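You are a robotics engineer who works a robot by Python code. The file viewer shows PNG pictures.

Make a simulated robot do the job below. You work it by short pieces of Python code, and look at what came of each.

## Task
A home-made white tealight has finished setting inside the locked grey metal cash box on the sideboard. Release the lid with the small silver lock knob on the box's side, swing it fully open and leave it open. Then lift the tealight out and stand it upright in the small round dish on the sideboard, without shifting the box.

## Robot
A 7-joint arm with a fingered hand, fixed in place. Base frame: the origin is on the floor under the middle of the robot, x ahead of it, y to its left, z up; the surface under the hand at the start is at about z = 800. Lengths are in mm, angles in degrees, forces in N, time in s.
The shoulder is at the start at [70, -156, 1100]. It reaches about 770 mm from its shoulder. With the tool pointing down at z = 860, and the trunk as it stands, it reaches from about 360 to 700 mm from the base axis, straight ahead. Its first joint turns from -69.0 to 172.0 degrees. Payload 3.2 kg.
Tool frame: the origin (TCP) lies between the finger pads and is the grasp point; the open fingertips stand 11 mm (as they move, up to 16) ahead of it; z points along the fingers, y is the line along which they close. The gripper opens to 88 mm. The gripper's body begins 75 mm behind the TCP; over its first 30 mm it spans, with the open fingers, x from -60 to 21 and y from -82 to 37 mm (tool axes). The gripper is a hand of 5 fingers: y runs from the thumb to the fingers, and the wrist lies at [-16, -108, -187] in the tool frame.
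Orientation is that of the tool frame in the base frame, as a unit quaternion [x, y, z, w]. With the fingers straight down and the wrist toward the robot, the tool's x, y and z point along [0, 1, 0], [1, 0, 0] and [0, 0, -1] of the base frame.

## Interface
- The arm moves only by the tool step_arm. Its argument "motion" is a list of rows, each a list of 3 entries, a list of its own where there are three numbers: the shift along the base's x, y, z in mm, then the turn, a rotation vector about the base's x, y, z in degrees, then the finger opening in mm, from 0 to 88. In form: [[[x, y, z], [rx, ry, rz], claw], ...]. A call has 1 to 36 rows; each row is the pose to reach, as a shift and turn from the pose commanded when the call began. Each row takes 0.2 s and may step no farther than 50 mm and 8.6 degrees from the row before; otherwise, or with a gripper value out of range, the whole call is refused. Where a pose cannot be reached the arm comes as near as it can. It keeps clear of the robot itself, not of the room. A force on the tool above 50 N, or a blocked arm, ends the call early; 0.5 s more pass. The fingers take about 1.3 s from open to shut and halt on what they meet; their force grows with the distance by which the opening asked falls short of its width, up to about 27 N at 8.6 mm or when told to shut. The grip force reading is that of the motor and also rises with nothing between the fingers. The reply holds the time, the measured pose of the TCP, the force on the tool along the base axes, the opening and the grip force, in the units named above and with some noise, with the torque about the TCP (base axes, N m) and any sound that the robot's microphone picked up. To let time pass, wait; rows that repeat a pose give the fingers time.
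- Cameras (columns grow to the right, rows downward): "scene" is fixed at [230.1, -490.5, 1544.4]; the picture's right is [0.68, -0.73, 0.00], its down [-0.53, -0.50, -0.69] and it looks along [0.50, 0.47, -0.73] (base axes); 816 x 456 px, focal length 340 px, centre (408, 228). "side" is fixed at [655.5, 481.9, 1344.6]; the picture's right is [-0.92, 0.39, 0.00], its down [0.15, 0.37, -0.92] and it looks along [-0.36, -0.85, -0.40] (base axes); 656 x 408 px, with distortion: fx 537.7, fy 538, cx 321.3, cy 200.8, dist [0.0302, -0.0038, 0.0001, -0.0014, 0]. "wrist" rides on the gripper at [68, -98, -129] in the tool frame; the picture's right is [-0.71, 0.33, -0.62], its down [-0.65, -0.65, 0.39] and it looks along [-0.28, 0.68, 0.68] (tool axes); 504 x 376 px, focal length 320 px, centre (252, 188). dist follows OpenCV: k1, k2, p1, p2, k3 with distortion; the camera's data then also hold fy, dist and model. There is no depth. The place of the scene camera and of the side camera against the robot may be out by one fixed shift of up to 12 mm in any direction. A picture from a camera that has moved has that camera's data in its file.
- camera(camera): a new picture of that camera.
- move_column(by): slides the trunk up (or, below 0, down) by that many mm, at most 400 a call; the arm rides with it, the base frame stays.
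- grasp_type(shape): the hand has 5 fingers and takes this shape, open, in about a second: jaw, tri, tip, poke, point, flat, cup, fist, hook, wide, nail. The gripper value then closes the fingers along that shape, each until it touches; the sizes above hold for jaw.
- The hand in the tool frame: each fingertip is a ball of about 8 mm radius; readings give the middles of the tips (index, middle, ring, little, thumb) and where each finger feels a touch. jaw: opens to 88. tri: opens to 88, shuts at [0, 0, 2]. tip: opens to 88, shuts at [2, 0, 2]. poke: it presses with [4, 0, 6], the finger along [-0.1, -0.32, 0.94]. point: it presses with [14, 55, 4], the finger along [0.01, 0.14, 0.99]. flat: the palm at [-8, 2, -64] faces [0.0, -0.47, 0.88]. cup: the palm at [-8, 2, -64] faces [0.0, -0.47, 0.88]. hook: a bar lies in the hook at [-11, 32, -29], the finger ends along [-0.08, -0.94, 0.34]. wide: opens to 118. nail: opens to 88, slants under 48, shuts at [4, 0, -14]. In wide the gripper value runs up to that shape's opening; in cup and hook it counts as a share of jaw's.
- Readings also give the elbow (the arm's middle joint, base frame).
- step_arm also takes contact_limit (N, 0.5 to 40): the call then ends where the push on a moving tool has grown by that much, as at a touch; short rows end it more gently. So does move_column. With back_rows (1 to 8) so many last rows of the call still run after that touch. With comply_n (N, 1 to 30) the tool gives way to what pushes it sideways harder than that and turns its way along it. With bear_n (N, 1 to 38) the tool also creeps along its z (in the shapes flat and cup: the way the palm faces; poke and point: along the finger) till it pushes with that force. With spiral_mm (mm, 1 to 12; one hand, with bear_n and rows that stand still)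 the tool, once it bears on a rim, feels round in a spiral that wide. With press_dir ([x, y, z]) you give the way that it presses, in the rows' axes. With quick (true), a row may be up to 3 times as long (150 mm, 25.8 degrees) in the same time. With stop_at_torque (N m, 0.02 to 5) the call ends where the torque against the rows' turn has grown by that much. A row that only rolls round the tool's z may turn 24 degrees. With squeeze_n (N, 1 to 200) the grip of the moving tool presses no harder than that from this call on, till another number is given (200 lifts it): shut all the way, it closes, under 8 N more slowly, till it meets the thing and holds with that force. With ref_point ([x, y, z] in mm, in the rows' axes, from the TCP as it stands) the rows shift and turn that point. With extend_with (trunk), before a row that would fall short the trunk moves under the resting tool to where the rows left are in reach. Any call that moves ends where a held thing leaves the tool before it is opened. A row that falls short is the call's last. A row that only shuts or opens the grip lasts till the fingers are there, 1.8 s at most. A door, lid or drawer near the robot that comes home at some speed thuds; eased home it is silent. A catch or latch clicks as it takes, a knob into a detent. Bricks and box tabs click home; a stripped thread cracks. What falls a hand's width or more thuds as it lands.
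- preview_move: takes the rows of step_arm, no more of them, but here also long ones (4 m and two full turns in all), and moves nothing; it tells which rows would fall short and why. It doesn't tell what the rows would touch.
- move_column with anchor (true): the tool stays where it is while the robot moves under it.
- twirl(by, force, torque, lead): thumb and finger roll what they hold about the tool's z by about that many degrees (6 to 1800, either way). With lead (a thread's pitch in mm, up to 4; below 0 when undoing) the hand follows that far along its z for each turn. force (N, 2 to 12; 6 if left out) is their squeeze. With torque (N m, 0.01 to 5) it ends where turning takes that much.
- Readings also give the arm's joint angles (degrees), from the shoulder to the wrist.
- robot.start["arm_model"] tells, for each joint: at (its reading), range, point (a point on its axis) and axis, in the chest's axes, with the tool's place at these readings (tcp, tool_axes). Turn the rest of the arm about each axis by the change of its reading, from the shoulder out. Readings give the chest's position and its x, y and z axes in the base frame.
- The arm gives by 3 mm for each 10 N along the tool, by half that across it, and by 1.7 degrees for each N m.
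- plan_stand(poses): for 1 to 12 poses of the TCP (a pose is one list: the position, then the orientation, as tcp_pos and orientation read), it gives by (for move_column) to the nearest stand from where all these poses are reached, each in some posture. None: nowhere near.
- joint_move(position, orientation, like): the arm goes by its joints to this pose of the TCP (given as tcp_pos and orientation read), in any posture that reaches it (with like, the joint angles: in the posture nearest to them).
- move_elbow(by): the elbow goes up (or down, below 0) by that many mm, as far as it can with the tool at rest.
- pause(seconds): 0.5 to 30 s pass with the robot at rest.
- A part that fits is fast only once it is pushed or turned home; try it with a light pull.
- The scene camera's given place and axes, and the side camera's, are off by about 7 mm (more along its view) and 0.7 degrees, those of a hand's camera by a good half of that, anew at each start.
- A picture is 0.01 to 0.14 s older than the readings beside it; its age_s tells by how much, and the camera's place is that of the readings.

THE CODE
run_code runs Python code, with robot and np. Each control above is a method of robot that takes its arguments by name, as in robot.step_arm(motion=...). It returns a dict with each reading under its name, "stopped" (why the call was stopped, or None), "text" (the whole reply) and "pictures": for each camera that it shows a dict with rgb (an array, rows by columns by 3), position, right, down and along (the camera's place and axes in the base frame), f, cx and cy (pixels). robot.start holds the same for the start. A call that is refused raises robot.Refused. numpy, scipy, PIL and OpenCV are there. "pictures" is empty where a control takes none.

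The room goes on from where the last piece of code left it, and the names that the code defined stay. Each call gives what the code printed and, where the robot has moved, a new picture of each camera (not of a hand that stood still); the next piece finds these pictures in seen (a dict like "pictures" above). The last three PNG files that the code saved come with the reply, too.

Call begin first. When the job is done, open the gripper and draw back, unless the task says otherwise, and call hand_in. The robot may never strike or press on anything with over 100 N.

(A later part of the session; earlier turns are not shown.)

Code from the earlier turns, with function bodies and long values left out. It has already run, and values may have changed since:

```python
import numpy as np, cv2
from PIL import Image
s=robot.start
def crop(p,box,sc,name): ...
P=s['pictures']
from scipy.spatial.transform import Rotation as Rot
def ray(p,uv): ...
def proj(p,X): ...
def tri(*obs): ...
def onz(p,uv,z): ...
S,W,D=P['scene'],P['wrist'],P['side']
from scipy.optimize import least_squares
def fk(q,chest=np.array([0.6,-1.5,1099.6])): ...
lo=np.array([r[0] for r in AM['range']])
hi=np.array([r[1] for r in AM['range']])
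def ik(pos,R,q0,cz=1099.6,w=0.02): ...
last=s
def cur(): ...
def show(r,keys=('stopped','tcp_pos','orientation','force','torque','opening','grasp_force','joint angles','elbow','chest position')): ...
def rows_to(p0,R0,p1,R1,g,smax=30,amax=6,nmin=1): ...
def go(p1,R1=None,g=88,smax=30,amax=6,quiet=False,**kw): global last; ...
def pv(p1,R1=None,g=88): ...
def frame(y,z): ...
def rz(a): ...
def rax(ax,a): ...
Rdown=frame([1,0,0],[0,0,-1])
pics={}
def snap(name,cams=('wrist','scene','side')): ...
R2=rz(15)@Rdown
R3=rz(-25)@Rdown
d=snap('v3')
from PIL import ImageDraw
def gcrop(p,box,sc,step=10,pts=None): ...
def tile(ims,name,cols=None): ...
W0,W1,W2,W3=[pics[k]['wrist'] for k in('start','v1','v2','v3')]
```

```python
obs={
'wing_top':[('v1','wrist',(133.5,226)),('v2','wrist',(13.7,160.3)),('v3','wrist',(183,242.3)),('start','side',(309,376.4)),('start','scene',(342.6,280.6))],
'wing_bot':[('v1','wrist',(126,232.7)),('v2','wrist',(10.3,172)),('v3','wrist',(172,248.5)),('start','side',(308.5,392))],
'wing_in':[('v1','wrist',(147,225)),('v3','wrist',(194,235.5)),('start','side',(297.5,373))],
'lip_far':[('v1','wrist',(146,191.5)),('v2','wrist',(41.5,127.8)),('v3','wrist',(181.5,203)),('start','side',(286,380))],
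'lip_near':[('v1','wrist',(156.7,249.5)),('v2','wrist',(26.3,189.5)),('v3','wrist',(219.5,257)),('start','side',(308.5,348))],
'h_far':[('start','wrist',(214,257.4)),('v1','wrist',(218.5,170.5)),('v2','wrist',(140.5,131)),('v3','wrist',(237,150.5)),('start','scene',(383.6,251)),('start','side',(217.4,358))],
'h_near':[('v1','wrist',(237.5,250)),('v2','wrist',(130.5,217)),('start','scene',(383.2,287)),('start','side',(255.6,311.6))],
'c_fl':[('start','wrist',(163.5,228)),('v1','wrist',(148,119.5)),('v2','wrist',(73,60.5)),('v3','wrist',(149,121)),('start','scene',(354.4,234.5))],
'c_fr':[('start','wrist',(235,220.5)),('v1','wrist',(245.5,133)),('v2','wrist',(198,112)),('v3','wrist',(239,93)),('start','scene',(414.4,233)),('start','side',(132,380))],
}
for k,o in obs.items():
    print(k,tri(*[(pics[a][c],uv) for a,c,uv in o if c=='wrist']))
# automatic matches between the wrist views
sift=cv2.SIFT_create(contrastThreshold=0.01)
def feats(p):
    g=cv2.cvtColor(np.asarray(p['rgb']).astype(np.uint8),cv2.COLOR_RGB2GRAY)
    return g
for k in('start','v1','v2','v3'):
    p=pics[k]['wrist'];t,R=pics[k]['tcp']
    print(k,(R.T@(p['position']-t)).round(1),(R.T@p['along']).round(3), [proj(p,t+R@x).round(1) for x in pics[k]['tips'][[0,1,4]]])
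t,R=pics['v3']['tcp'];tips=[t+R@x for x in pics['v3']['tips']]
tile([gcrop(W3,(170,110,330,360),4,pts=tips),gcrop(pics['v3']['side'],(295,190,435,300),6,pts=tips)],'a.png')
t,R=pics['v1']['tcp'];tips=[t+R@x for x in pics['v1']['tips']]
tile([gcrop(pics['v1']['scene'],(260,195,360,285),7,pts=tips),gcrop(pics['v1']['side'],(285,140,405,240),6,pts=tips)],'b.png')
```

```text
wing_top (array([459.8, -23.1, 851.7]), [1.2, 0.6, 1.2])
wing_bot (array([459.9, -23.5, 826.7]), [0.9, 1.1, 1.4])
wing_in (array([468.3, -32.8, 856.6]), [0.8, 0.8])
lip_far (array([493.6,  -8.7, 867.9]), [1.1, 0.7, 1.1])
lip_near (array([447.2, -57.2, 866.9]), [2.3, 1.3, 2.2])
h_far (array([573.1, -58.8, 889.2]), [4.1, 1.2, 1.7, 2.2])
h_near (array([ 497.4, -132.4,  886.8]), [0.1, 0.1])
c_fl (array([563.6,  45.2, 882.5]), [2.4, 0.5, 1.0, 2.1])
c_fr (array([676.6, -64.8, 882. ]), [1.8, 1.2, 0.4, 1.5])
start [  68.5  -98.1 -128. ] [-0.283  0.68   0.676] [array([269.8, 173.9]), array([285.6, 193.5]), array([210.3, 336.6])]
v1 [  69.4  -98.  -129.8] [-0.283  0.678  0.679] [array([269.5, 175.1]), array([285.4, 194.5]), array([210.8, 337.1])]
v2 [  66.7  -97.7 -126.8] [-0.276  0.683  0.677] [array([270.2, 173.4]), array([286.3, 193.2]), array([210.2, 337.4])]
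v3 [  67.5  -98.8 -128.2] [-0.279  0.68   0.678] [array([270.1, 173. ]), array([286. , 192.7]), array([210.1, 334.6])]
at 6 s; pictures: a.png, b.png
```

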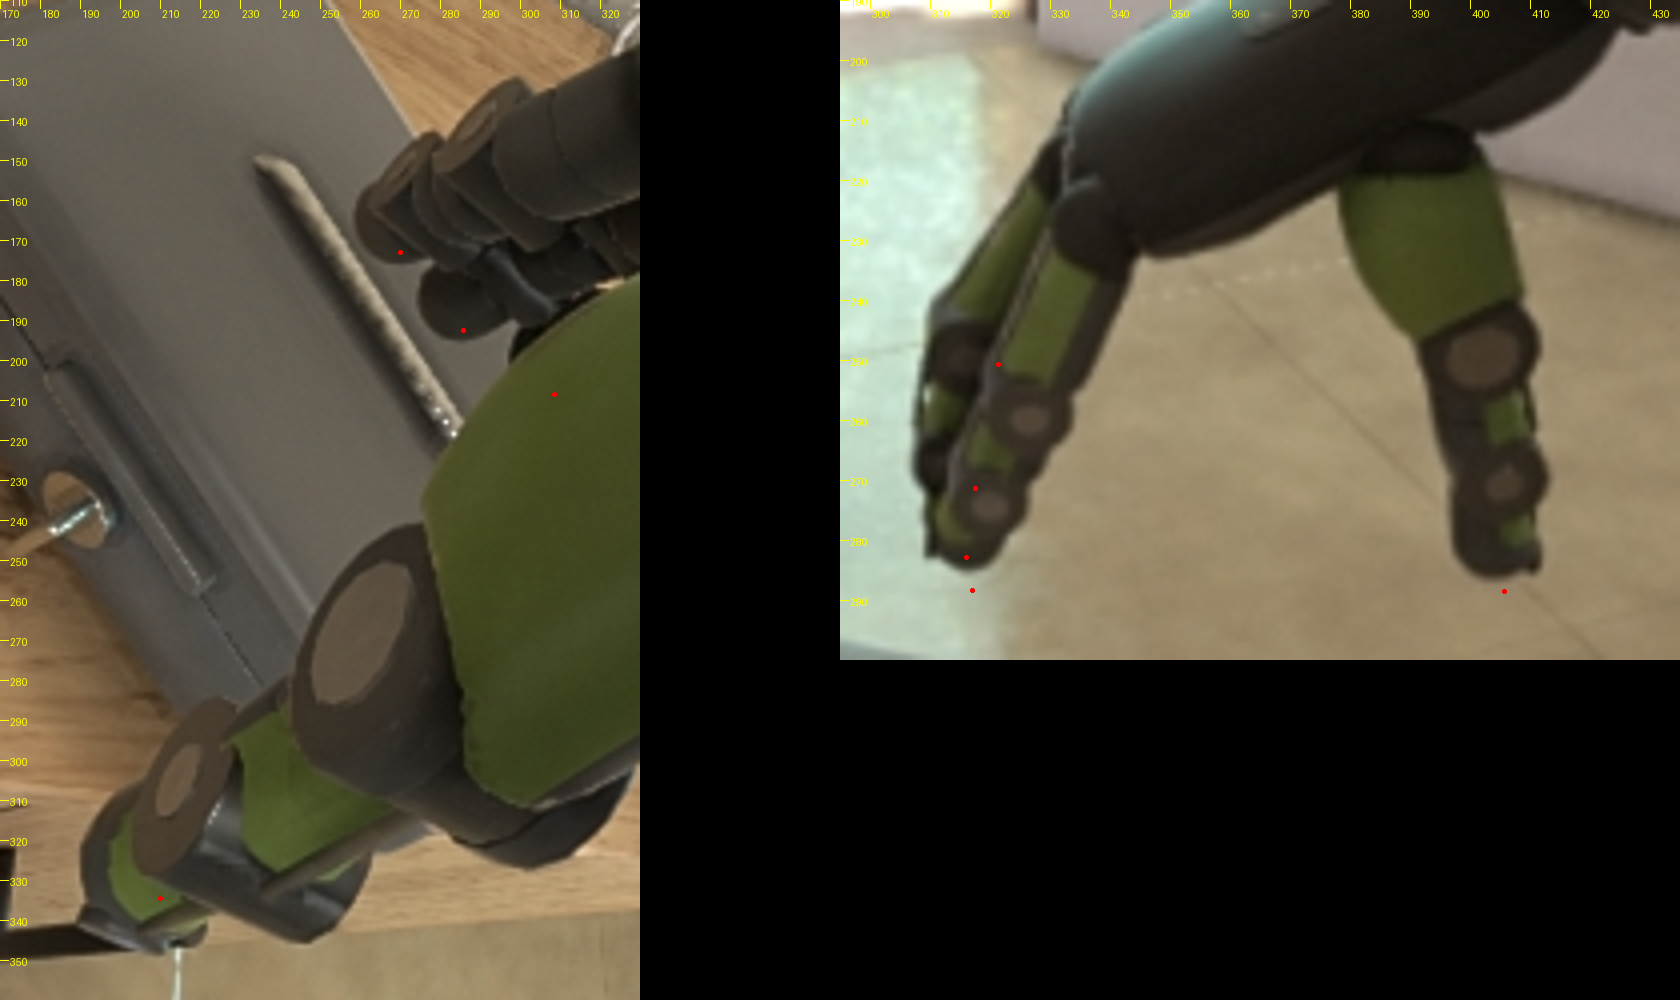

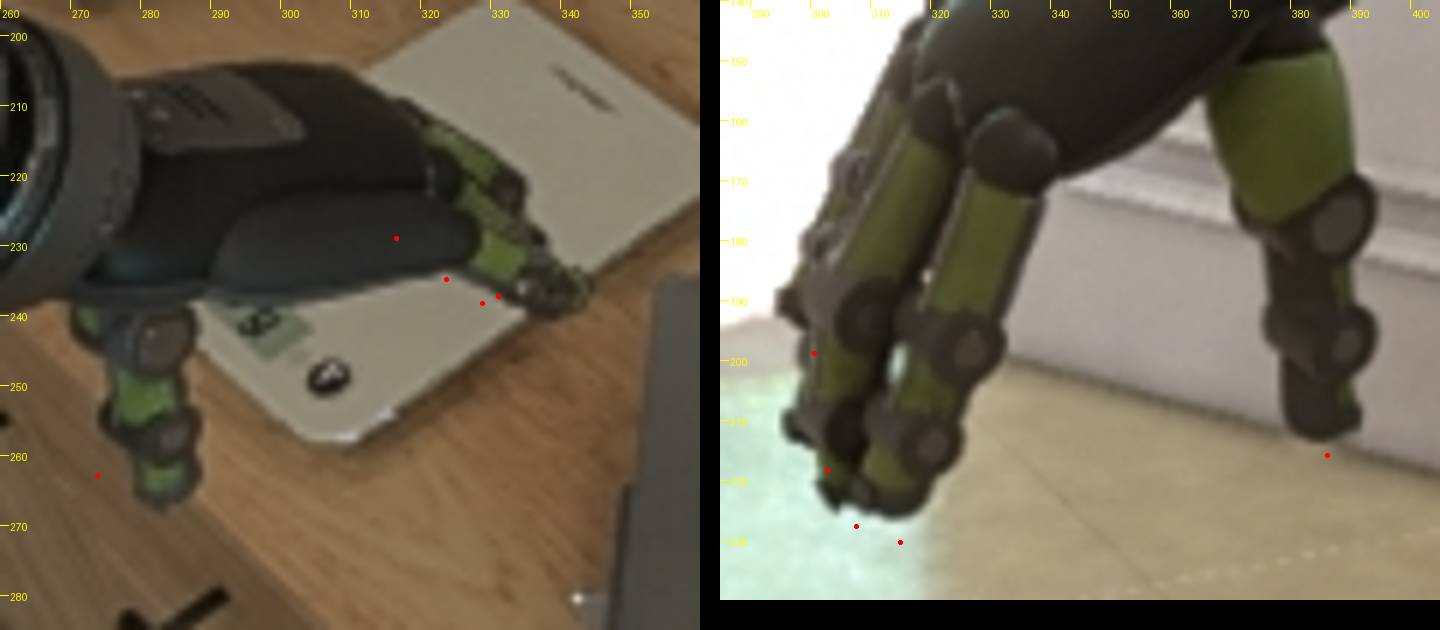

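```python
tipobs=[('v3','wrist',0,(269,164),1.5),('v3','wrist',1,(285.5,184.5),1.5),('v3','wrist',4,(205,326),4),
('v1','wrist',0,(269,164),1.5),('v1','wrist',1,(285.5,184.5),1.5),('v2','wrist',0,(269,164),1.5),('v2','wrist',1,(285.5,184.5),1.5),
('v3','side',0,(316.5,278.5),1.2),('v3','side',4,(402.5,279.5),1.2),('v1','side',0,(313.5,220),1.2),('v1','side',4,(384.5,207),1.2),
('v1','scene',4,(283,263),1.2),('v1','scene',0,(339.5,237),2)]
def adj(p,d):
    B=np.c_[p['right'],p['down'],p['along']]
    q=dict(p);q['position']=p['position']+B@d[:3]
    B2=B@Rot.from_rotvec(np.radians(d[3:6])).as_matrix()
    q['right'],q['down'],q['along']=B2.T
    return q
CAL={'wrist':np.zeros(6),'scene':np.zeros(6),'side':np.zeros(6)}
def bundle(obs,tipobs,extra=None):
    names=list(obs);views=sorted({a for o in obs.values() for a,c,_ in o if c=='wrist'}|{t[0] for t in tipobs if t[1]=='wrist'})
    X0=np.array([tri(*[(pics[a][c],uv) for a,c,uv in obs[k]])[0] for k in names])
    nv=len(views)
    def unpack(x):
        return {'wrist':x[:6],'scene':x[6:12],'side':x[12:18]},dict(zip(views,x[18:18+6*nv].reshape(-1,6))),dict(zip(names,x[18+6*nv:].reshape(-1,3)))
    def f(x):
        cal,pv_,X=unpack(x);r=[];cache={}
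        def cam(a,c):
            if (a,c) not in cache: cache[a,c]=adj(pics[a][c],cal[c]+(pv_[a] if c=='wrist' else 0))
            return cache[a,c]
        for k in names:
            for a,c,uv in obs[k]:
                r+=list((proj(cam(a,c),X[k])-uv)/(1.5 if k[:2] in('c_','h_') else 0.7))
        for a,c,i,uv,sg in tipobs:
            t,R=pics[a]['tcp'];r+=list((proj(cam(a,c),t+R@pics[a]['tips'][i])-uv)/sg)
        r+=list(cal['wrist']/[3,3,4,.3,.3,.3])+list(cal['scene']/[8,8,10,.5,.5,.5])+list(cal['side']/[8,8,10,.5,.5,.5])
        for v in views:r+=list(pv_[v]/[.6,.6,.6,.15,.15,.15])
        if extra:r+=list(extra(X))
        return np.array(r)
    sol=least_squares(f,np.r_[np.zeros(18+6*nv),X0.ravel()],loss='soft_l1')
    cal,pv_,X=unpack(sol.x);print('rms',np.sqrt(np.mean(sol.fun**2)))
    for c in cal:print(c,cal[c].round(2))
    for k in X:print(k,X[k].round(1))
    return cal,X,pv_
CAL,X,PV=bundle(obs,tipobs)
def C(name,c): return adj(pics[name][c],CAL[c])
```

```text
rms 0.8137927644595435
wrist [ 0.83  4.81  0.57 -0.34 -0.08 -0.06]
scene [-10.67  -0.54   1.41  -0.02  -0.63   0.12]
side [ 3.03  7.24 -7.01 -0.3  -0.14  0.01]
wing_top [457.1 -28.1 845.4]
wing_bot [457.3 -28.4 819.4]
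wing_in [467.9 -39.8 845.1]
lip_far [491.3 -13.7 862.1]
lip_near [444.2 -62.6 861.5]
h_far [568.  -63.8 885.6]
h_near [ 494.  -138.   884.9]
c_fl [560.  40. 878.]
c_fr [670.1 -70.1 879.6]
at 6 s; pictures: none, as the robot has not moved
```

```python
a=np.radians(-44.8);n_in=np.array([np.cos(a),np.sin(a),0]);tl=np.cross([0,0,1],n_in);ez=np.array([0,0,1.])
O=np.array([468.3,-39.6,0])
def B(u,v,z): return O+u*tl+v*n_in+z*ez
def toB(X): d=np.array(X,float)-O; return np.array([d@tl,d@n_in,d[2]]).round(1)
for k in X: print(k,toB(X[k]))
print('corner',tri((C('start','scene'),(631,328)),(C('start','side'),(21,262))))
print('corner front',tri((C('v3','wrist'),(423,336.5)),(C('start','side'),(240,225))))
print('box bottom',tri((C('v3','wrist'),(128,160)),(C('v1','wrist'),(127.5,153))))
print('dish',tri((C('start','scene'),(494.6,377)),(C('start','side'),(199,261)),(C('v1','wrist'),(349,349))))
print('dish bottom',tri((C('start','scene'),(493,379.5)),(C('start','side'),(200.5,266.5))))
for uv in [(10,292),(100,299),(170,304)]:print(onz(C('v3','wrist'),uv,797))
Kg=B(0,-10,832.4)
def Rknob(roll,pitch=0): return rax(n_in,roll)@rax(tl,pitch)@frame(tl,n_in)
print(Rknob(0,15).round(2))
def chain(poses,q0,cz):
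    out=[];q=np.array(q0,float);mid=(lo+hi)/2;ch=np.array([0.6,-1.5,cz])
    for pos,R in poses:
        qq=q.copy()
        def f(x):
            p,Rq,_=fk(x,ch);m=np.minimum(x-lo,hi-x)
            return np.r_[p-pos,200*Rot.from_matrix(Rq@R.T).as_rotvec(),0.02*(x-qq),0.08*np.maximum(0,30-m)]
        r=least_squares(f,np.clip(q,lo+.5,hi-.5),bounds=(lo,hi),max_nfev=40);q=r.x
        out.append((q.round().astype(int).tolist(),round(np.linalg.norm(r.fun[:6]),1),int(np.min(np.minimum(q-lo,hi-q))),fk(q,ch)[2][[3,5]].round().astype(int).tolist()))
    return out
for cz in(1100,1160):
  for pitch in(0,15):
    print('cz',cz,'pitch',pitch)
    for sg in(1,-1):
        for o in chain([(Kg,Rknob(sg*r,pitch)) for r in(0,30,60,90)],[20,30,103,105,115,-78,10],cz):print('   ',sg,o)
```

```text
wing_top [ 3.000e-01 -1.610e+01  8.454e+02]
wing_bot [ 2.000e-01 -1.570e+01  8.194e+02]
wing_in [-4.000e-01 -2.000e-01  8.451e+02]
lip_far [ 34.6  -1.9 862.1]
lip_near [-33.3  -0.9 861.5]
h_far [ 53.1  87.8 885.6]
h_near [-51.8  87.6 884.9]
c_fl [121.1   9.  878. ]
c_fr [120.6 164.7 879.6]
corner (array([ 843. , -594.9,  803.9]), [2.4, 2.4])
corner front (array([ 403.1, -590.6,  801.1]), [0.5, 0.5])
box bottom (array([551.5,  34.4, 809.4]), [0.2, 0.2])
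dish (array([ 525.7, -429.3,  821.3]), [2.3, 1.1, 1.6])
dish bottom (array([ 525. , -428.2,  809.4]), [1.7, 1.7])
[397.8  97.8 797. ]
[400.8  26.8 797. ]
[404.3 -45.2 797. ]
[[-0.18  0.7   0.69]
 [ 0.18  0.71 -0.68]
 [-0.97 -0.   -0.26]]
cz 1100 pitch 0
    1 ([20, 31, 105, 112, 117, -82, 3], np.float64(0.0), 32, [[156, -262, 891], [253, 23, 849]])
    1 ([18, 26, 105, 99, 96, -86, 38], np.float64(0.0), 28, [[149, -243, 879], [257, 27, 793]])
    1 ([9, 12, 118, 80, 72, -92, 72], np.float64(0.0), 23, [[123, -184, 858], [281, 51, 747]])
    1 ([14, -3, 124, 57, 67, -108, 105], np.float64(0.1), 7, [[145, -120, 865], [317, 88, 725]])
    -1 ([20, 31, 105, 112, 117, -82, 3], np.float64(0.0), 32, [[156, -262, 891], [253, 23, 849]])
    -1 ([18, 26, 114, 116, 136, -85, -35], np.float64(0.0), 27, [[155, -242, 881], [269, 39, 900]])
    -1 ([12, 10, 126, 110, 139, -94, -74], np.float64(0.0), 20, [[140, -176, 861], [301, 71, 934]])
    -1 ([17, -3, 129, 96, 136, -108, -100], np.float64(0.1), 7, [[161, -124, 869], [340, 111, 940]])
cz 1100 pitch 15
    1 ([20, 33, 111, 120, 133, -81, 2], np.float64(0.0), 23, [[156, -270, 894], [260, 15, 896]])
    1 ([19, 35, 105, 112, 109, -80, 41], np.float64(0.0), 31, [[148, -278, 896], [248, 3, 834]])
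    1 ([14, 26, 108, 95, 86, -87, 76], np.float64(0.0), 27, [[136, -244, 875], [259, 14, 771]])
    1 ([9, 9, 121, 72, 66, -97, 110], np.float64(0.0), 17, [[124, -171, 856], [291, 46, 725]])
    -1 ([20, 33, 111, 120, 133, -81, 2], np.float64(0.0), 23, [[156, -270, 894], [260, 15, 896]])
    -1 ([14, 17, 125, 116, 143, -89, -40], np.float64(0.0), 21, [[144, -205, 866], [293, 48, 942]])
    -1 ([16, 0, 131, 102, 140, -103, -70], np.float64(0.1), 12, [[157, -135, 867], [337, 93, 958]])
    -1 ([24, -11, 132, 81, 136, -115, -90], np.float64(0.1), 0, [[187, -91, 889], [381, 137, 940]])
cz 1160 pitch 0
    1 ([19, 28, 102, 99, 113, -80, 13], np.float64(0.0), 34, [[152, -248, 942], [253, 23, 849]])
    1 ([16, 21, 104, 83, 92, -87, 49], np.float64(0.0), 28, [[143, -219, 929], [257, 27, 793]])
    1 ([11, 4, 119, 59, 70, -96, 84], np.float64(0.0), 18, [[130, -150, 917], [281, 51, 747]])
    1 ([23, -19, 130, 16, 70, -115, 127], np.float64(2.6), 0, [[176, -55, 958], [315, 86, 727]])
    -1 ([19, 28, 102, 99, 113, -80, 13], np.float64(0.0), 34, [[152, -248, 942], [253, 23, 849]])
    -1 ([21, 26, 106, 105, 135, -83, -23], np.float64(0.0), 29, [[162, -242, 944], [269, 39, 900]])
    -1 ([13, 12, 122, 101, 140, -89, -63], np.float64(0.0), 24, [[141, -187, 922], [301, 71, 934]])
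    -1 ([16, -1, 127, 87, 139, -101, -91], np.float64(0.0), 13, [[156, -131, 927], [340, 111, 940]])
cz 1160 pitch 15
    1 ([18, 31, 108, 109, 128, -76, 11], np.float64(0.0), 34, [[148, -262, 947], [260, 15, 896]])
    1 ([18, 31, 102, 99, 104, -80, 51], np.float64(0.0), 35, [[146, -261, 946], [248, 3, 834]])
    1 ([12, 19, 109, 78, 81, -88, 87], np.float64(0.0), 26, [[130, -214, 924], [259, 14, 771]])
    1 ([13, -1, 120, 47, 68, -104, 124], np.float64(0.1), 10, [[141, -130, 922], [291, 46, 725]])
    -1 ([18, 31, 108, 109, 128, -76, 11], np.float64(0.0), 34, [[148, -262, 947], [260, 15, 896]])
    -1 ([13, 19, 121, 108, 142, -83, -30], np.float64(0.0), 22, [[141, -214, 927], [293, 48, 942]])
    -1 ([15, 2, 128, 94, 142, -96, -61], np.float64(0.0), 18, [[151, -145, 924], [337, 93, 958]])
    -1 ([24, -9, 129, 72, 141, -109, -80], np.float64(0.1), 5, [[186, -96, 947], [381, 137, 940]])
at 6 s; pictures: none, as the robot has not moved
```

```python
last=robot.move_column(by=100);show(last)
print(chain([(np.array([420,30,1080.]),Rknob(0,10))],[20,30,103,105,115,-78,10],1200))
qA=np.array(last['joint angles']);qB=np.array(chain([(np.array([420,30,1080.]),Rknob(0,10))],[20,30,103,105,115,-78,10],1200)[0][0])
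for t in np.linspace(0,1,9):
    p,R,pts=fk(qA+(qB-qA)*t,np.array([0.6,-1.5,1198]));print(p.round(),pts[3].round(),pts[5].round())
```

```text
{'stopped': None, 'tcp_pos': [407.9, 11.8, 1107.4], 'orientation': [0.843, 0.538, 0.0, 0.001], 'force': [0.3, -0.8, 0.1], 'torque': [-0.01, -0.02, 0.0], 'opening': 87.9, 'grasp_force': 0.2, 'joint angles': [138.4, 26.5, 68.4, 121.8, 93.5, 85.3, -67.5], 'elbow': [232.5, -244.7, 1369.7], 'chest position': [1.5, -1.6, 1198.9]}
[([12, 6, 117, 130, 120, -88, -34], np.float64(0.0), 13, [[137, -158, 959], [216, 81, 1128]])]
[ 408.   12. 1107.] [ 233. -244. 1367.] [ 303.   43. 1294.]
[ 334.  127. 1045.] [ 275. -233. 1321.] [ 294.   62. 1247.]
[ 240.  223. 1055.] [ 303. -221. 1264.] [ 278.   77. 1210.]
[ 178.  281. 1130.] [ 315. -210. 1201.] [ 258.   88. 1184.]
[ 181.  294. 1229.] [ 309. -199. 1137.] [ 239.   95. 1168.]
[ 249.  262. 1296.] [ 286. -188. 1076.] [ 225.   98. 1158.]
[ 347.  197. 1290.] [ 247. -178. 1023.] [ 217.   96. 1150.]
[ 419.  114. 1206.] [ 196. -168.  982.] [ 214.   91. 1140.]
[ 419.   32. 1075.] [ 135. -158.  957.] [ 215.   82. 1126.]
at 8 s; pictures: scene, wrist, side
```

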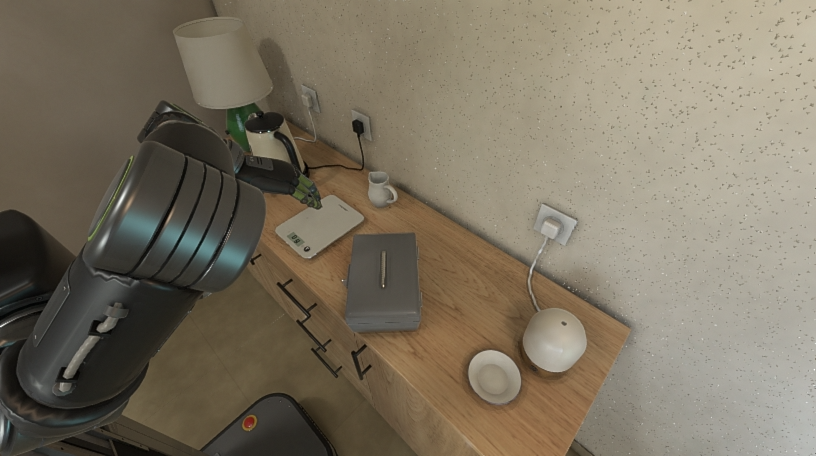

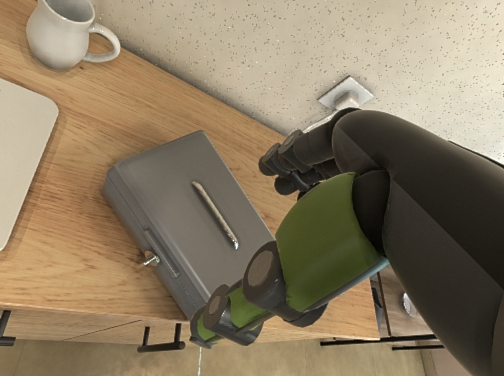

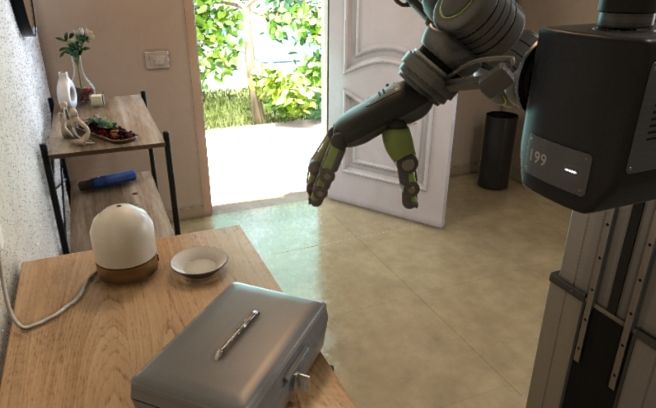

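```python
snap('v4')
def quat(R): return Rot.from_matrix(R).as_quat().tolist()
try:
    last=robot.joint_move(position=[450,0,1060],orientation=quat(Rknob(0,10)),like=[18,20,110,122,122,-80,-20]);show(last)
except robot.Refused as e: print('refused',e)
```

```text
{'stopped': None, 'tcp_pos': [450.9, -0.4, 1060.1], 'orientation': [0.293, 0.707, -0.243, 0.596], 'force': [0.2, 0.1, -0.5], 'torque': [0.0, -0.01, -0.02], 'opening': 88.0, 'grasp_force': 0.1, 'joint angles': [58.4, 28.5, 93.0, 130.3, 156.3, -107.1, 0.0], 'elbow': [265.9, -250.6, 1080.5], 'chest position': [1.3, -1.6, 1198.7]}
at 12 s; pictures: scene, wrist, side
```

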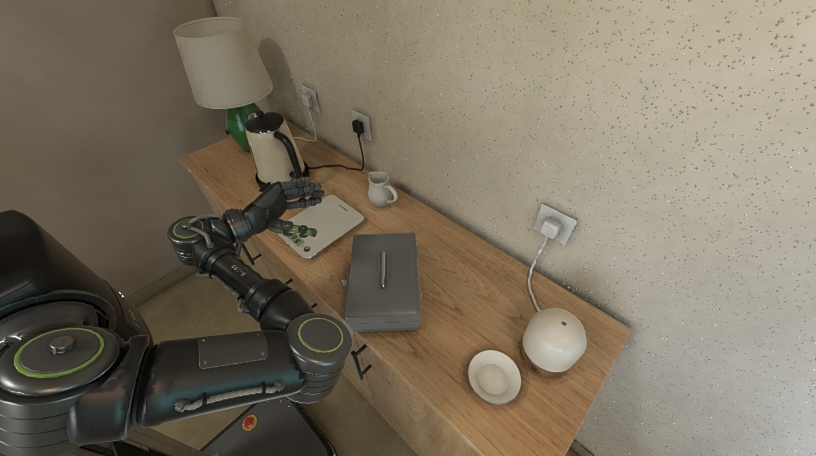

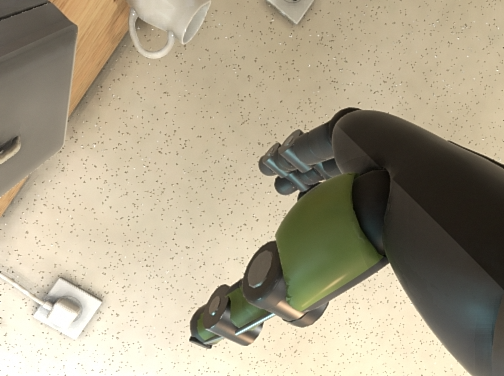

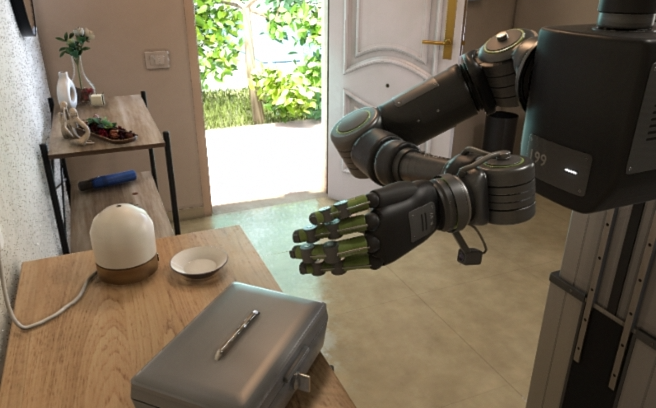

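```python
snap('v5')
print('scale corners',[onz(C('start','scene'),uv,815) for uv in[(307,259),(365,217),(275,230)]])
last=robot.grasp_type(shape='tri');print(last['fingertips'])
go(B(0,-70,930),Rknob(0,10),g=40)
print(last['fingertips'])
last=robot.move_column(by=-70,anchor=True);show(last)
d=snap('v6')
```

```text
scale corners [array([445.3, 116.6, 815. ]), array([660.6, 122.7, 815. ]), array([443.9, 275.8, 815. ])]
[[9.4, 49.4, -1.2], [-9.9, 51.7, 3.3], [-28.7, -4.8, -43.9], [-41.8, -6.8, -47.2], [0.2, -53.2, 2.2]]
{'stopped': None, 'tcp_pos': [417.6, 10.0, 929.1], 'orientation': [0.291, 0.709, -0.245, 0.594], 'force': [0.6, 0.7, 0.1], 'torque': [0.04, 0.0, 0.02], 'opening': 40.3, 'grasp_force': 0.1, 'joint angles': [33.8, 26.6, 88.8, 116.4, 131.3, -98.0, 7.9], 'elbow': [200.7, -244.7, 1005.6], 'chest position': [0.8, -0.1, 1199.1]}
[[10.5, 27.7, 2.9], [-9.9, 25.5, 3.4], [-27.8, -4.9, -48.8], [-42.4, -6.4, -54.1], [0.1, -23.3, 2.2]]
{'stopped': None, 'tcp_pos': [415.9, 7.9, 928.3], 'orientation': [0.292, 0.709, -0.245, 0.593], 'force': [0.2, 0.3, 0.1], 'torque': [0.0, 0.01, 0.03], 'opening': 42.0, 'grasp_force': 0.0, 'joint angles': [37.5, 26.4, 94.0, 127.1, 136.0, -102.7, -3.1], 'elbow': [212.0, -240.2, 943.0], 'chest position': [0.3, -1.6, 1129.0]}
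at 17 s; pictures: scene, wrist, side
```

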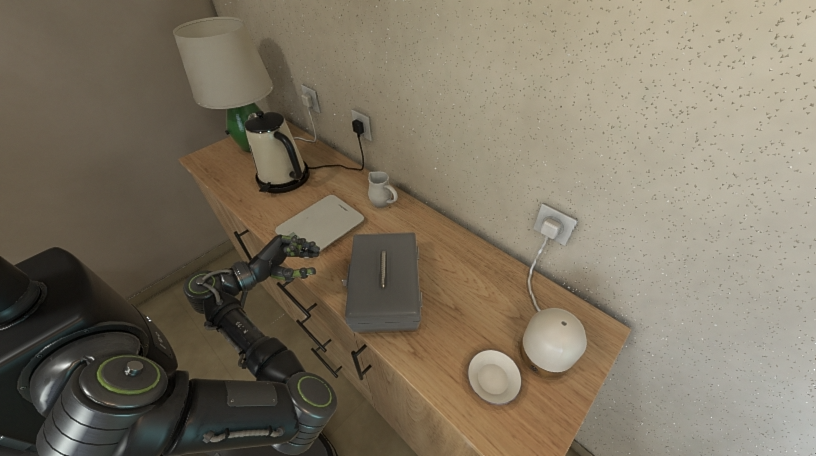

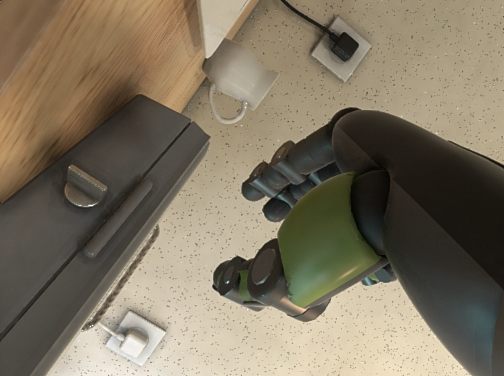

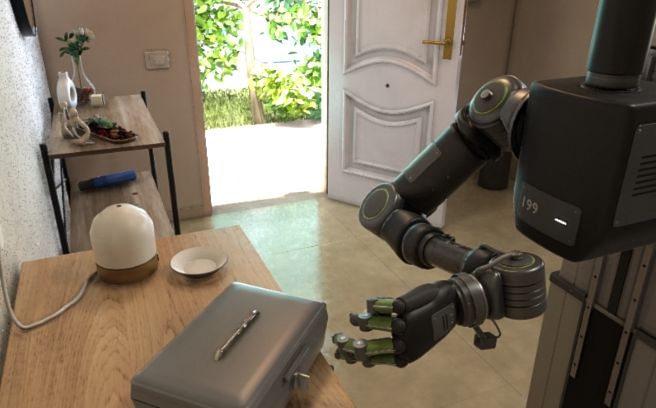

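```python
go(B(0,-45,850),Rknob(0,10),g=40,smax=20)
print(toB(last['tcp_pos']))
d=snap('v7')
pts=[X['wing_top'],X['wing_bot'],X['wing_in'],X['lip_far'],X['lip_near']]
def tipsW(name):
    t,R=pics[name]['tcp'];return [t+R@x for x in pics[name]['tips']]
tile([gcrop(C('v6','wrist'),(50,150,170,270),7,pts=pts),gcrop(C('v7','wrist'),(160,170,280,290),7,pts=pts+tipsW('v7'))],'a.png')
```

```text
{'stopped': None, 'tcp_pos': [437.3, -8.0, 849.4], 'orientation': [0.292, 0.708, -0.245, 0.594], 'force': [0.6, -0.3, -0.8], 'torque': [-0.01, -0.02, -0.01], 'opening': 42.0, 'grasp_force': 0.1, 'joint angles': [31.5, 29.7, 93.2, 115.2, 131.2, -92.3, 8.6], 'elbow': [190.5, -257.0, 933.9], 'chest position': [0.3, -1.7, 1128.6]}
[ 6.000e-01 -4.430e+01  8.494e+02]
at 18 s; pictures: scene, wrist, side, a.png
```

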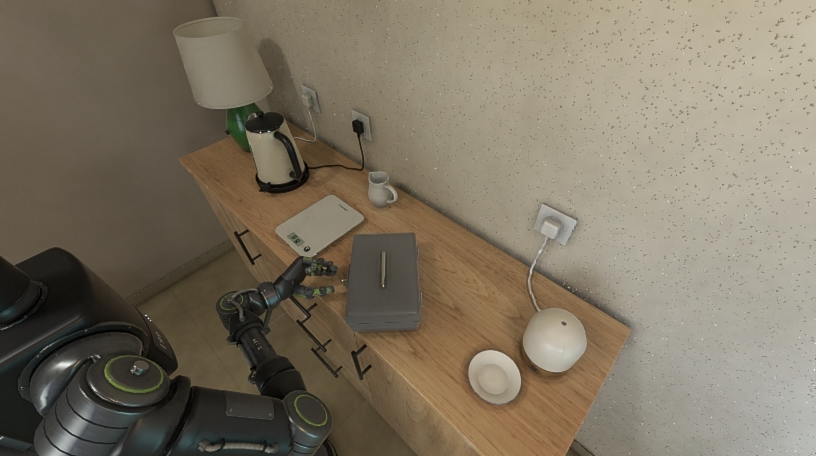

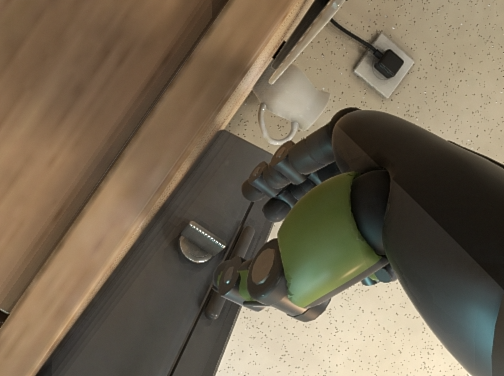

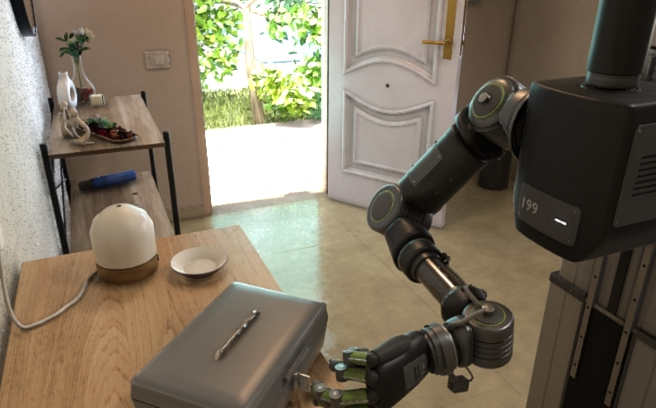

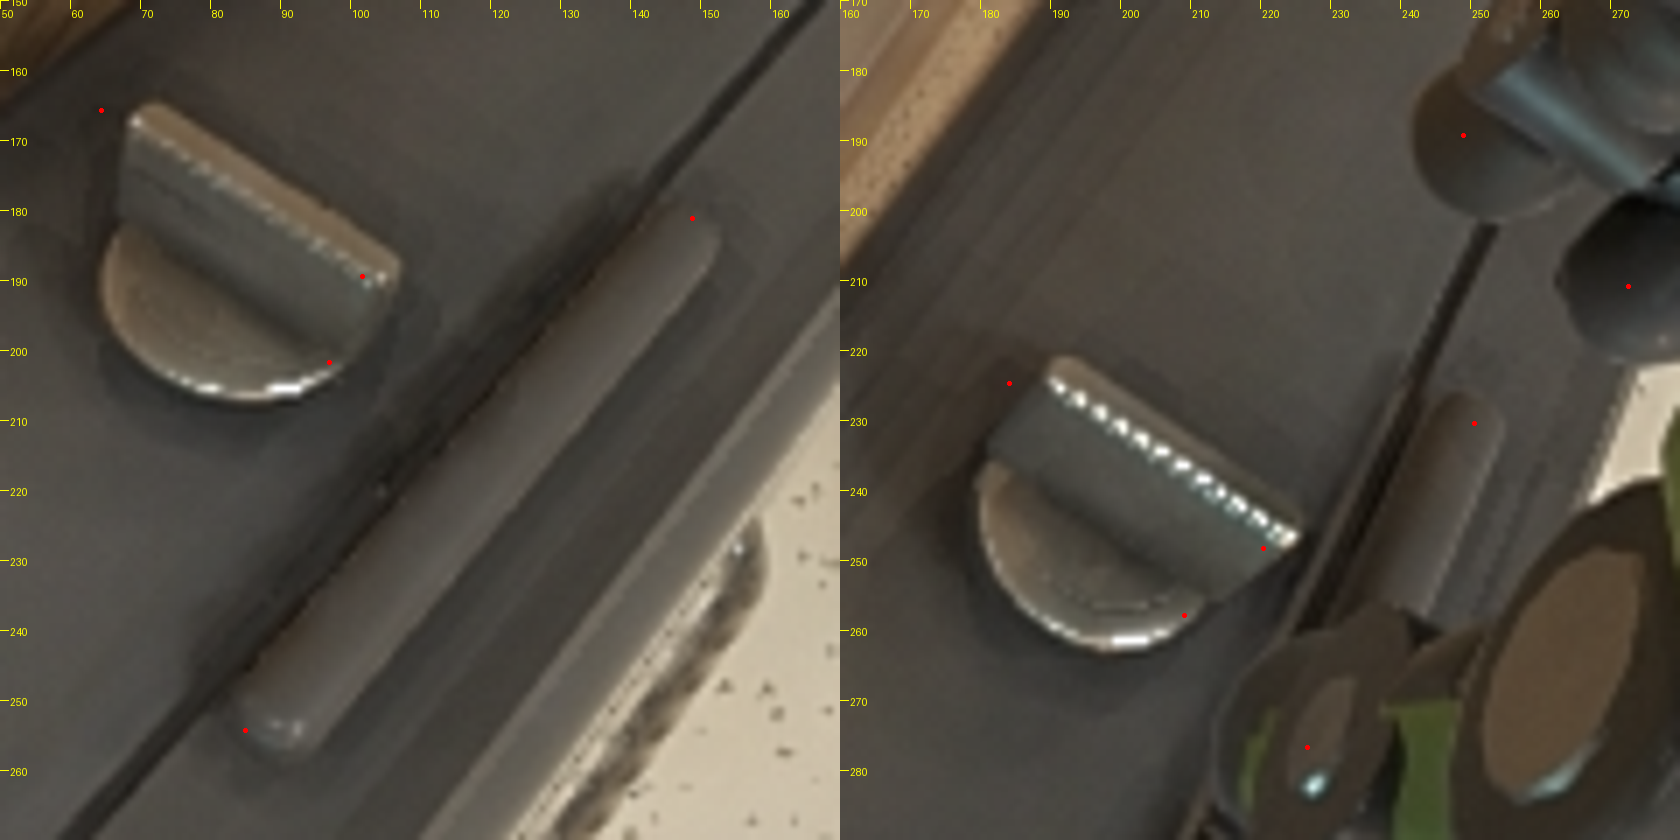

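```python
obs['wing_bot']+=[('v6','wrist',(70.3,166.3)),('v7','wrist',(191.5,223))]
obs['wing_top']+=[('v6','wrist',(105.3,188.7)),('v7','wrist',(224.5,245.3))]
obs['wing_in']+=[('v7','wrist',(213.5,253.5))]
obs['lip_far']+=[('v6','wrist',(150,182.5)),('v7','wrist',(251,229.5))]
obs['lip_near']+=[('v6','wrist',(89,254.5))]
tipobs+=[('v7','wrist',0,(252.5,190),1.5),('v7','wrist',1,(273.5,210),1.5)]
CAL,X,PV=bundle(obs,tipobs)
np.set_printoptions(suppress=True)
for k in X: print(k,toB(X[k]))
print(PV)
```

```text
rms 0.8196234379926718
wrist [ 0.1   5.44 -1.13 -0.15  0.    0.18]
scene [-10.04  -0.19   1.32   0.08  -0.71   0.1 ]
side [ 2.15  6.38 -8.55 -0.36 -0.06 -0.05]
wing_top [457.5 -26.5 845.6]
wing_bot [457.4 -26.5 821. ]
wing_in [468.3 -37.9 845.3]
lip_far [491.8 -13.3 862. ]
lip_near [444.2 -61.4 862.2]
h_far [568.4 -62.8 886.3]
h_near [ 494.1 -137.1  885. ]
c_fl [560.5  41.3 879.2]
c_fr [670.8 -69.1 880.4]
wing_top [  1.7 -16.9 845.6]
wing_bot [  1.6 -17.  821. ]
wing_in [  1.2  -1.2 845.3]
lip_far [ 35.3  -1.9 862. ]
lip_near [-32.5  -1.8 862.2]
h_far [ 54.1  87.4 886.3]
h_near [-51.  87. 885.]
c_fl [122.3   8.4 879.2]
c_fr [121.8 164.5 880.4]
{'start': array([-0.00443783,  0.13400486, -0.01625195, -0.10580497, -0.00577563,
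       -0.00750928]), 'v1': array([0.07963543, 0.20742192, 0.17888855, 0.01850008, 0.0936114 ,
       0.00216979]), 'v2': array([ 0.09429953, -0.03621506,  0.0105965 , -0.01693511, -0.00247023,
       -0.01082885]), 'v3': array([ 0.0438248 , -0.22962307, -0.00991258,  0.04623082, -0.06541734,
        0.07743013]), 'v6': array([ 0.0919516 , -0.17081064,  0.08149784,  0.05648371,  0.03619386,
        0.00872186]), 'v7': array([-0.34377497,  0.20397947, -0.29003603, -0.04796248, -0.04803445,
       -0.02260525])}
at 18 s; pictures: none, as the robot has not moved
```

```python
O=O+1.5*tl; ZK=833.3
go(B(0,-35,ZK+2),Rknob(0,6),g=24,smax=10,contact_limit=4)
print(toB(last['tcp_pos']),last['fingertips'])
go(B(-0.5,-14,ZK+0.3),Rknob(0,6),g=24,smax=4,contact_limit=3)
print(toB(last['tcp_pos']),last['fingertips'])
d=snap('v8')
pts=[X['wing_top'],X['wing_bot'],X['wing_in'],X['lip_far'],X['lip_near']]
tile([gcrop(C('v8','wrist'),(190,170,310,290),7,pts=pts+tipsW('v8')),gcrop(C('v8','side'),(260,338,350,408),9)],'a.png')
crop(d['scene'],(290,245,370,315),10,'b.png')
```

```text
{'stopped': None, 'tcp_pos': [442.8, -13.8, 835.8], 'orientation': [0.283, 0.688, -0.256, 0.617], 'force': [-0.6, 0.4, 0.3], 'torque': [-0.01, -0.01, -0.01], 'opening': 24.2, 'grasp_force': 0.0, 'joint angles': [31.6, 29.2, 91.2, 110.1, 127.5, -91.3, 10.8], 'elbow': [189.9, -252.8, 935.4], 'chest position': [0.2, -1.7, 1128.6]}
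[ -1.2 -36.3 835.8] [[9.4, 17.3, 2.7], [-9.0, 18.2, 2.7], [-28.0, -4.2, -47.7], [-41.9, -7.5, -52.9], [-0.7, -19.2, 2.5]]
{'stopped': None, 'tcp_pos': [460.1, -27.6, 833.8], 'orientation': [0.283, 0.687, -0.255, 0.618], 'force': [-0.6, -0.1, 0.3], 'torque': [0.03, 0.05, 0.03], 'opening': 21.4, 'grasp_force': 0.1, 'joint angles': [32.8, 32.0, 92.5, 109.8, 129.2, -88.3, 12.3], 'elbow': [193.3, -263.3, 940.0], 'chest position': [0.3, -1.9, 1128.6]}
[  1.2 -14.3 833.8] [[8.5, 17.3, 2.0], [-9.8, 19.5, 3.7], [-28.4, -3.9, -47.5], [-41.9, -6.8, -53.1], [0.1, -20.9, 3.4]]
at 21 s; pictures: scene, wrist, side, a.png, b.png
```

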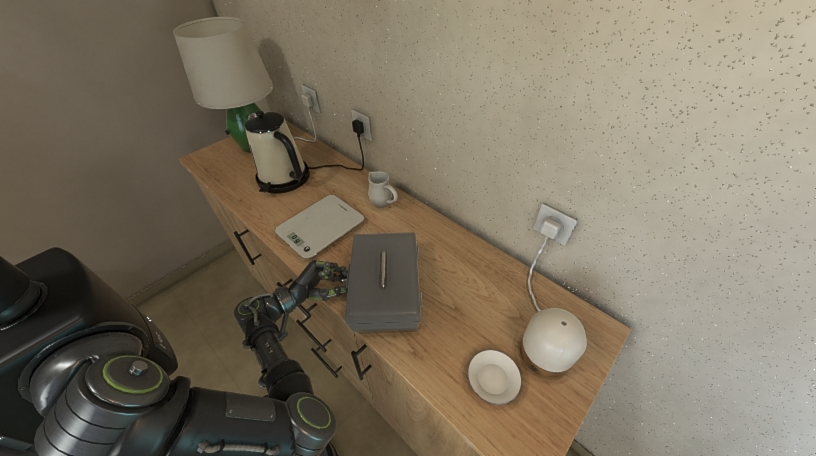

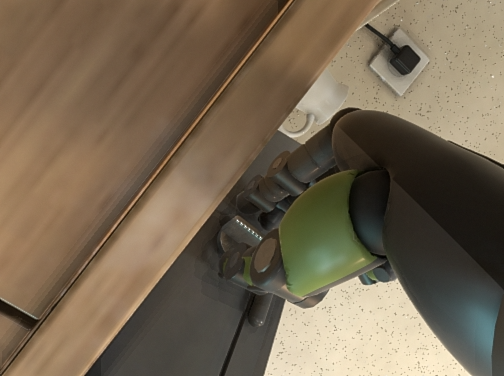

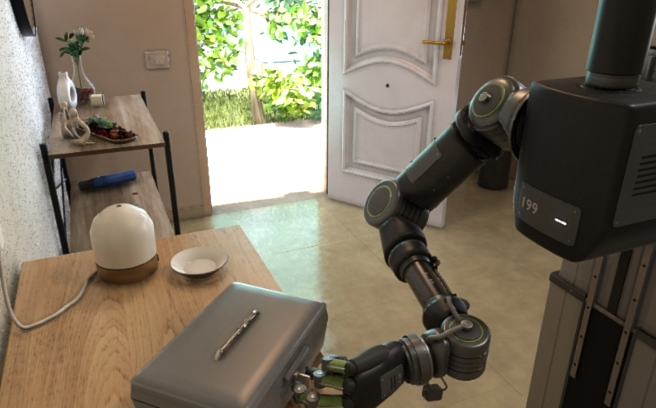

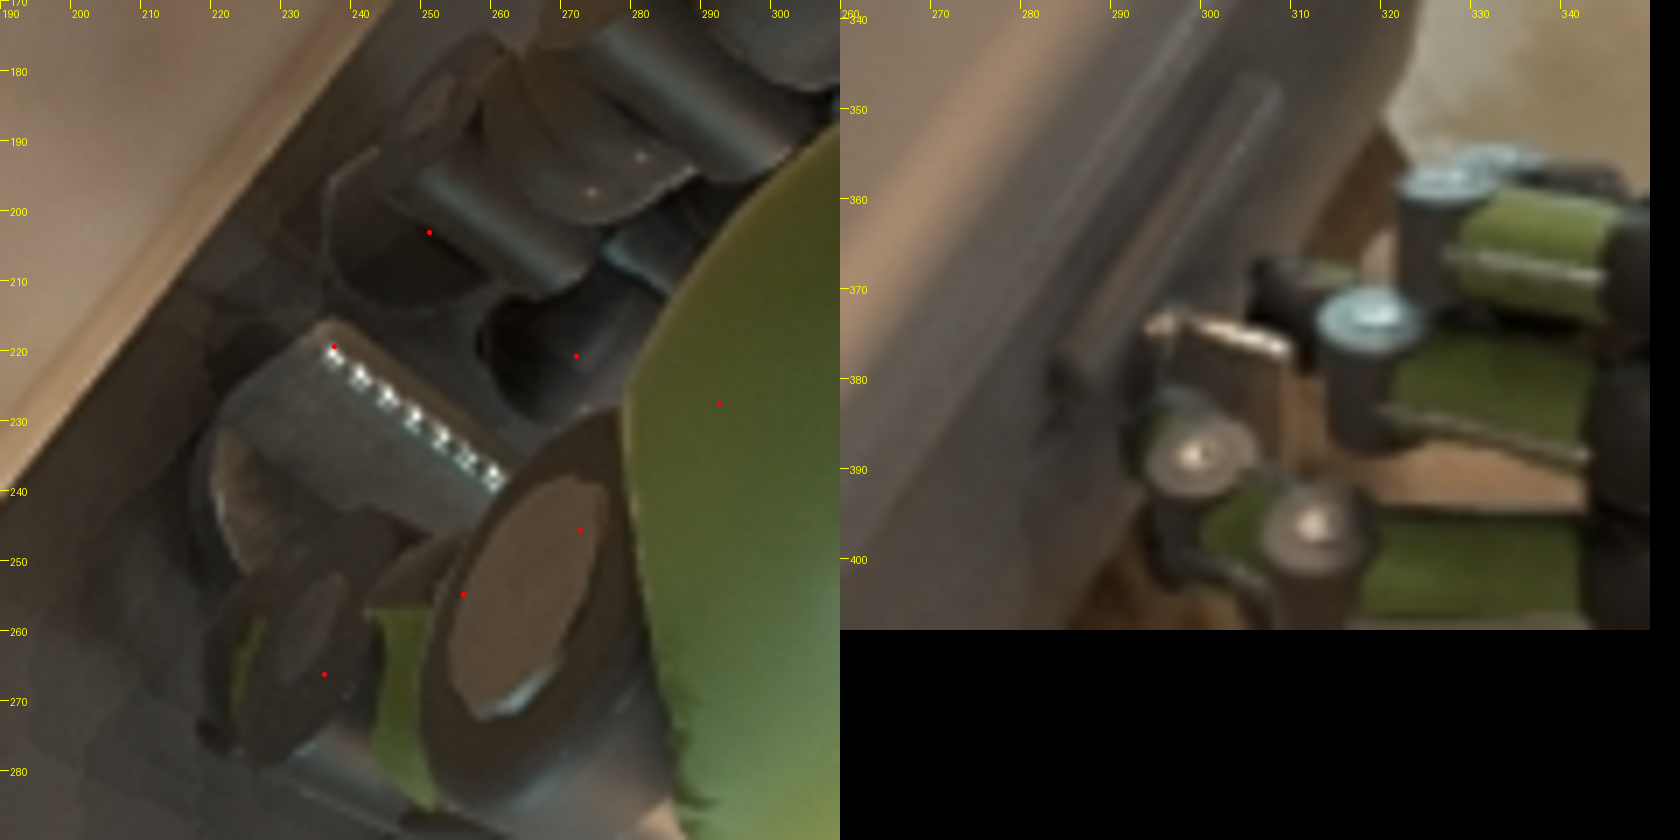

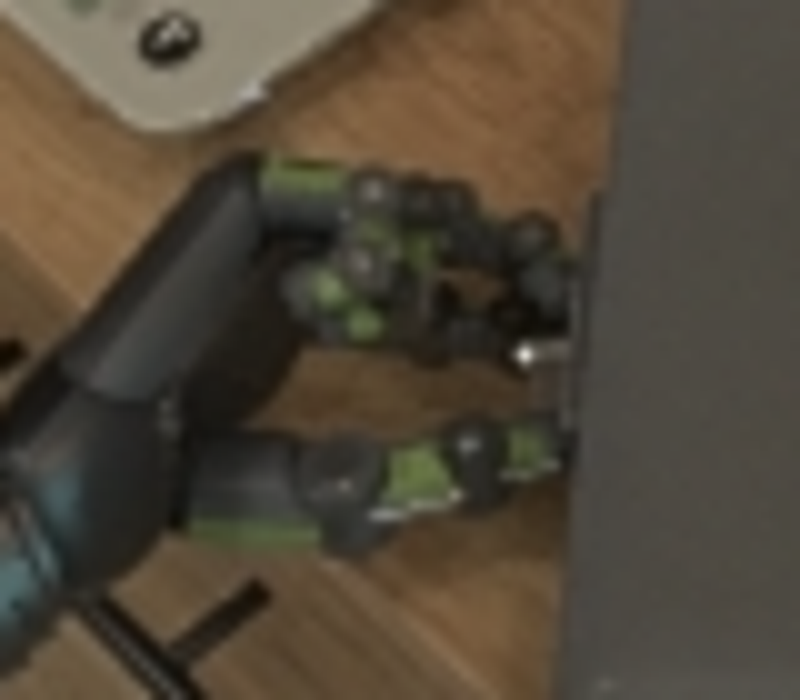

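```python
def rel(rows,**kw):
    global last
    last=robot.step_arm(motion=[[list(map(float,a)),list(map(float,b)),float(g)] for a,b,g in rows],**kw);rep();return last
def rep(r=None):
    r=r or last
    F=np.array(r['force']);T=np.array(r['torque']);R=Rot.from_quat(r['orientation']).as_matrix()
    print('stop',r['stopped'],'| uvz',toB(r['tcp_pos']),'F uvz',np.round([F@tl,F@n_in,F[2]],1),'T uvz',np.round([T@tl,T@n_in,T[2]],2),'open',r['opening'],'gf',r['grasp_force'],'q',np.round(r['joint angles']).astype(int).tolist())
    ex={k:v for k,v in r.items() if k not in('stopped','text','time_s','tcp_pos','orientation','force','torque','opening','grasp_force','shape','fingertips','joint angles','elbow','trunk travel left (down, up)','chest position','chest axes','pictures')}
    if ex:print('   ',ex)
Z3=np.zeros(3)
rel([(Z3,Z3,12)]*2,squeeze_n=6);print(last['fingertips'])
rel([(Z3,Z3,0)]*5,squeeze_n=6);print(last['text'])
```

```text
stop None | uvz [  0.6 -14.2 833.8] F uvz [-1.8 -0.4  0.3] T uvz [ 0.   -0.01  0.  ] open 11.5 gf 0.1 q [33, 32, 92, 110, 129, -88, 12]
    {'mean force': [0.15, -0.12, 0.06], 'touch': [None, None, None, None, [0.7, -3.4, 0.6]], "joints allow a turn about the tool's z of": [90.0, -100.0]}
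[[9.0, 11.2, 2.3], [-10.4, 11.6, 2.2], [-28.5, -3.4, -49.0], [-42.2, -6.8, -54.8], [0.3, -9.3, 0.7]]
stop None | uvz [  1.5 -13.6 833.6] F uvz [ 1.5 -0.5  0. ] T uvz [-0.01  0.01 -0.01] open 7.2 gf 6.2 q [33, 32, 92, 110, 129, -88, 12]
    {'mean force': [0.38, 0.17, 0.24], 'touch': [[9.7, -0.2, 0.2], [-9.4, 0.5, 1.8], None, None, [0.1, -4.3, 2.0]], "joints allow a turn about the tool's z of": [90.0, -100.0]}
time_s: 23.9
tcp_pos: [460.8, -27.9, 833.6]
orientation: [0.283, 0.688, -0.256, 0.618]
force: [0.7, 1.4, 0.0]
mean force: [0.38, 0.17, 0.24]
torque: [0.0, -0.02, -0.01]
opening: 7.2
grasp_force: 6.2
shape: tri
fingertips: [[8.9, 5.5, -0.1], [-8.5, 7.3, 1.5], [-27.9, -3.9, -55.2], [-42.2, -6.5, -60.0], [-0.5, -11.2, 1.1]]
touch: [[9.7, -0.2, 0.2], [-9.4, 0.5, 1.8], -, -, [0.1, -4.3, 2.0]]
joint angles: [32.8, 31.9, 92.5, 109.7, 129.2, -88.3, 12.4]
elbow: [192.5, -262.8, 939.7]
joints allow a turn about the tool's z of: [90.0, -100.0]
trunk travel left (down, up): [-755.0, 85.0]
chest position: [0.7, -1.1, 1128.1]
chest axes: [[1.0, 0.0, -0.0004], [0.0, 1.0, 0.0007], [0.0004, -0.0007, 1.0]]
at 24 s; pictures: scene, wrist, side
```

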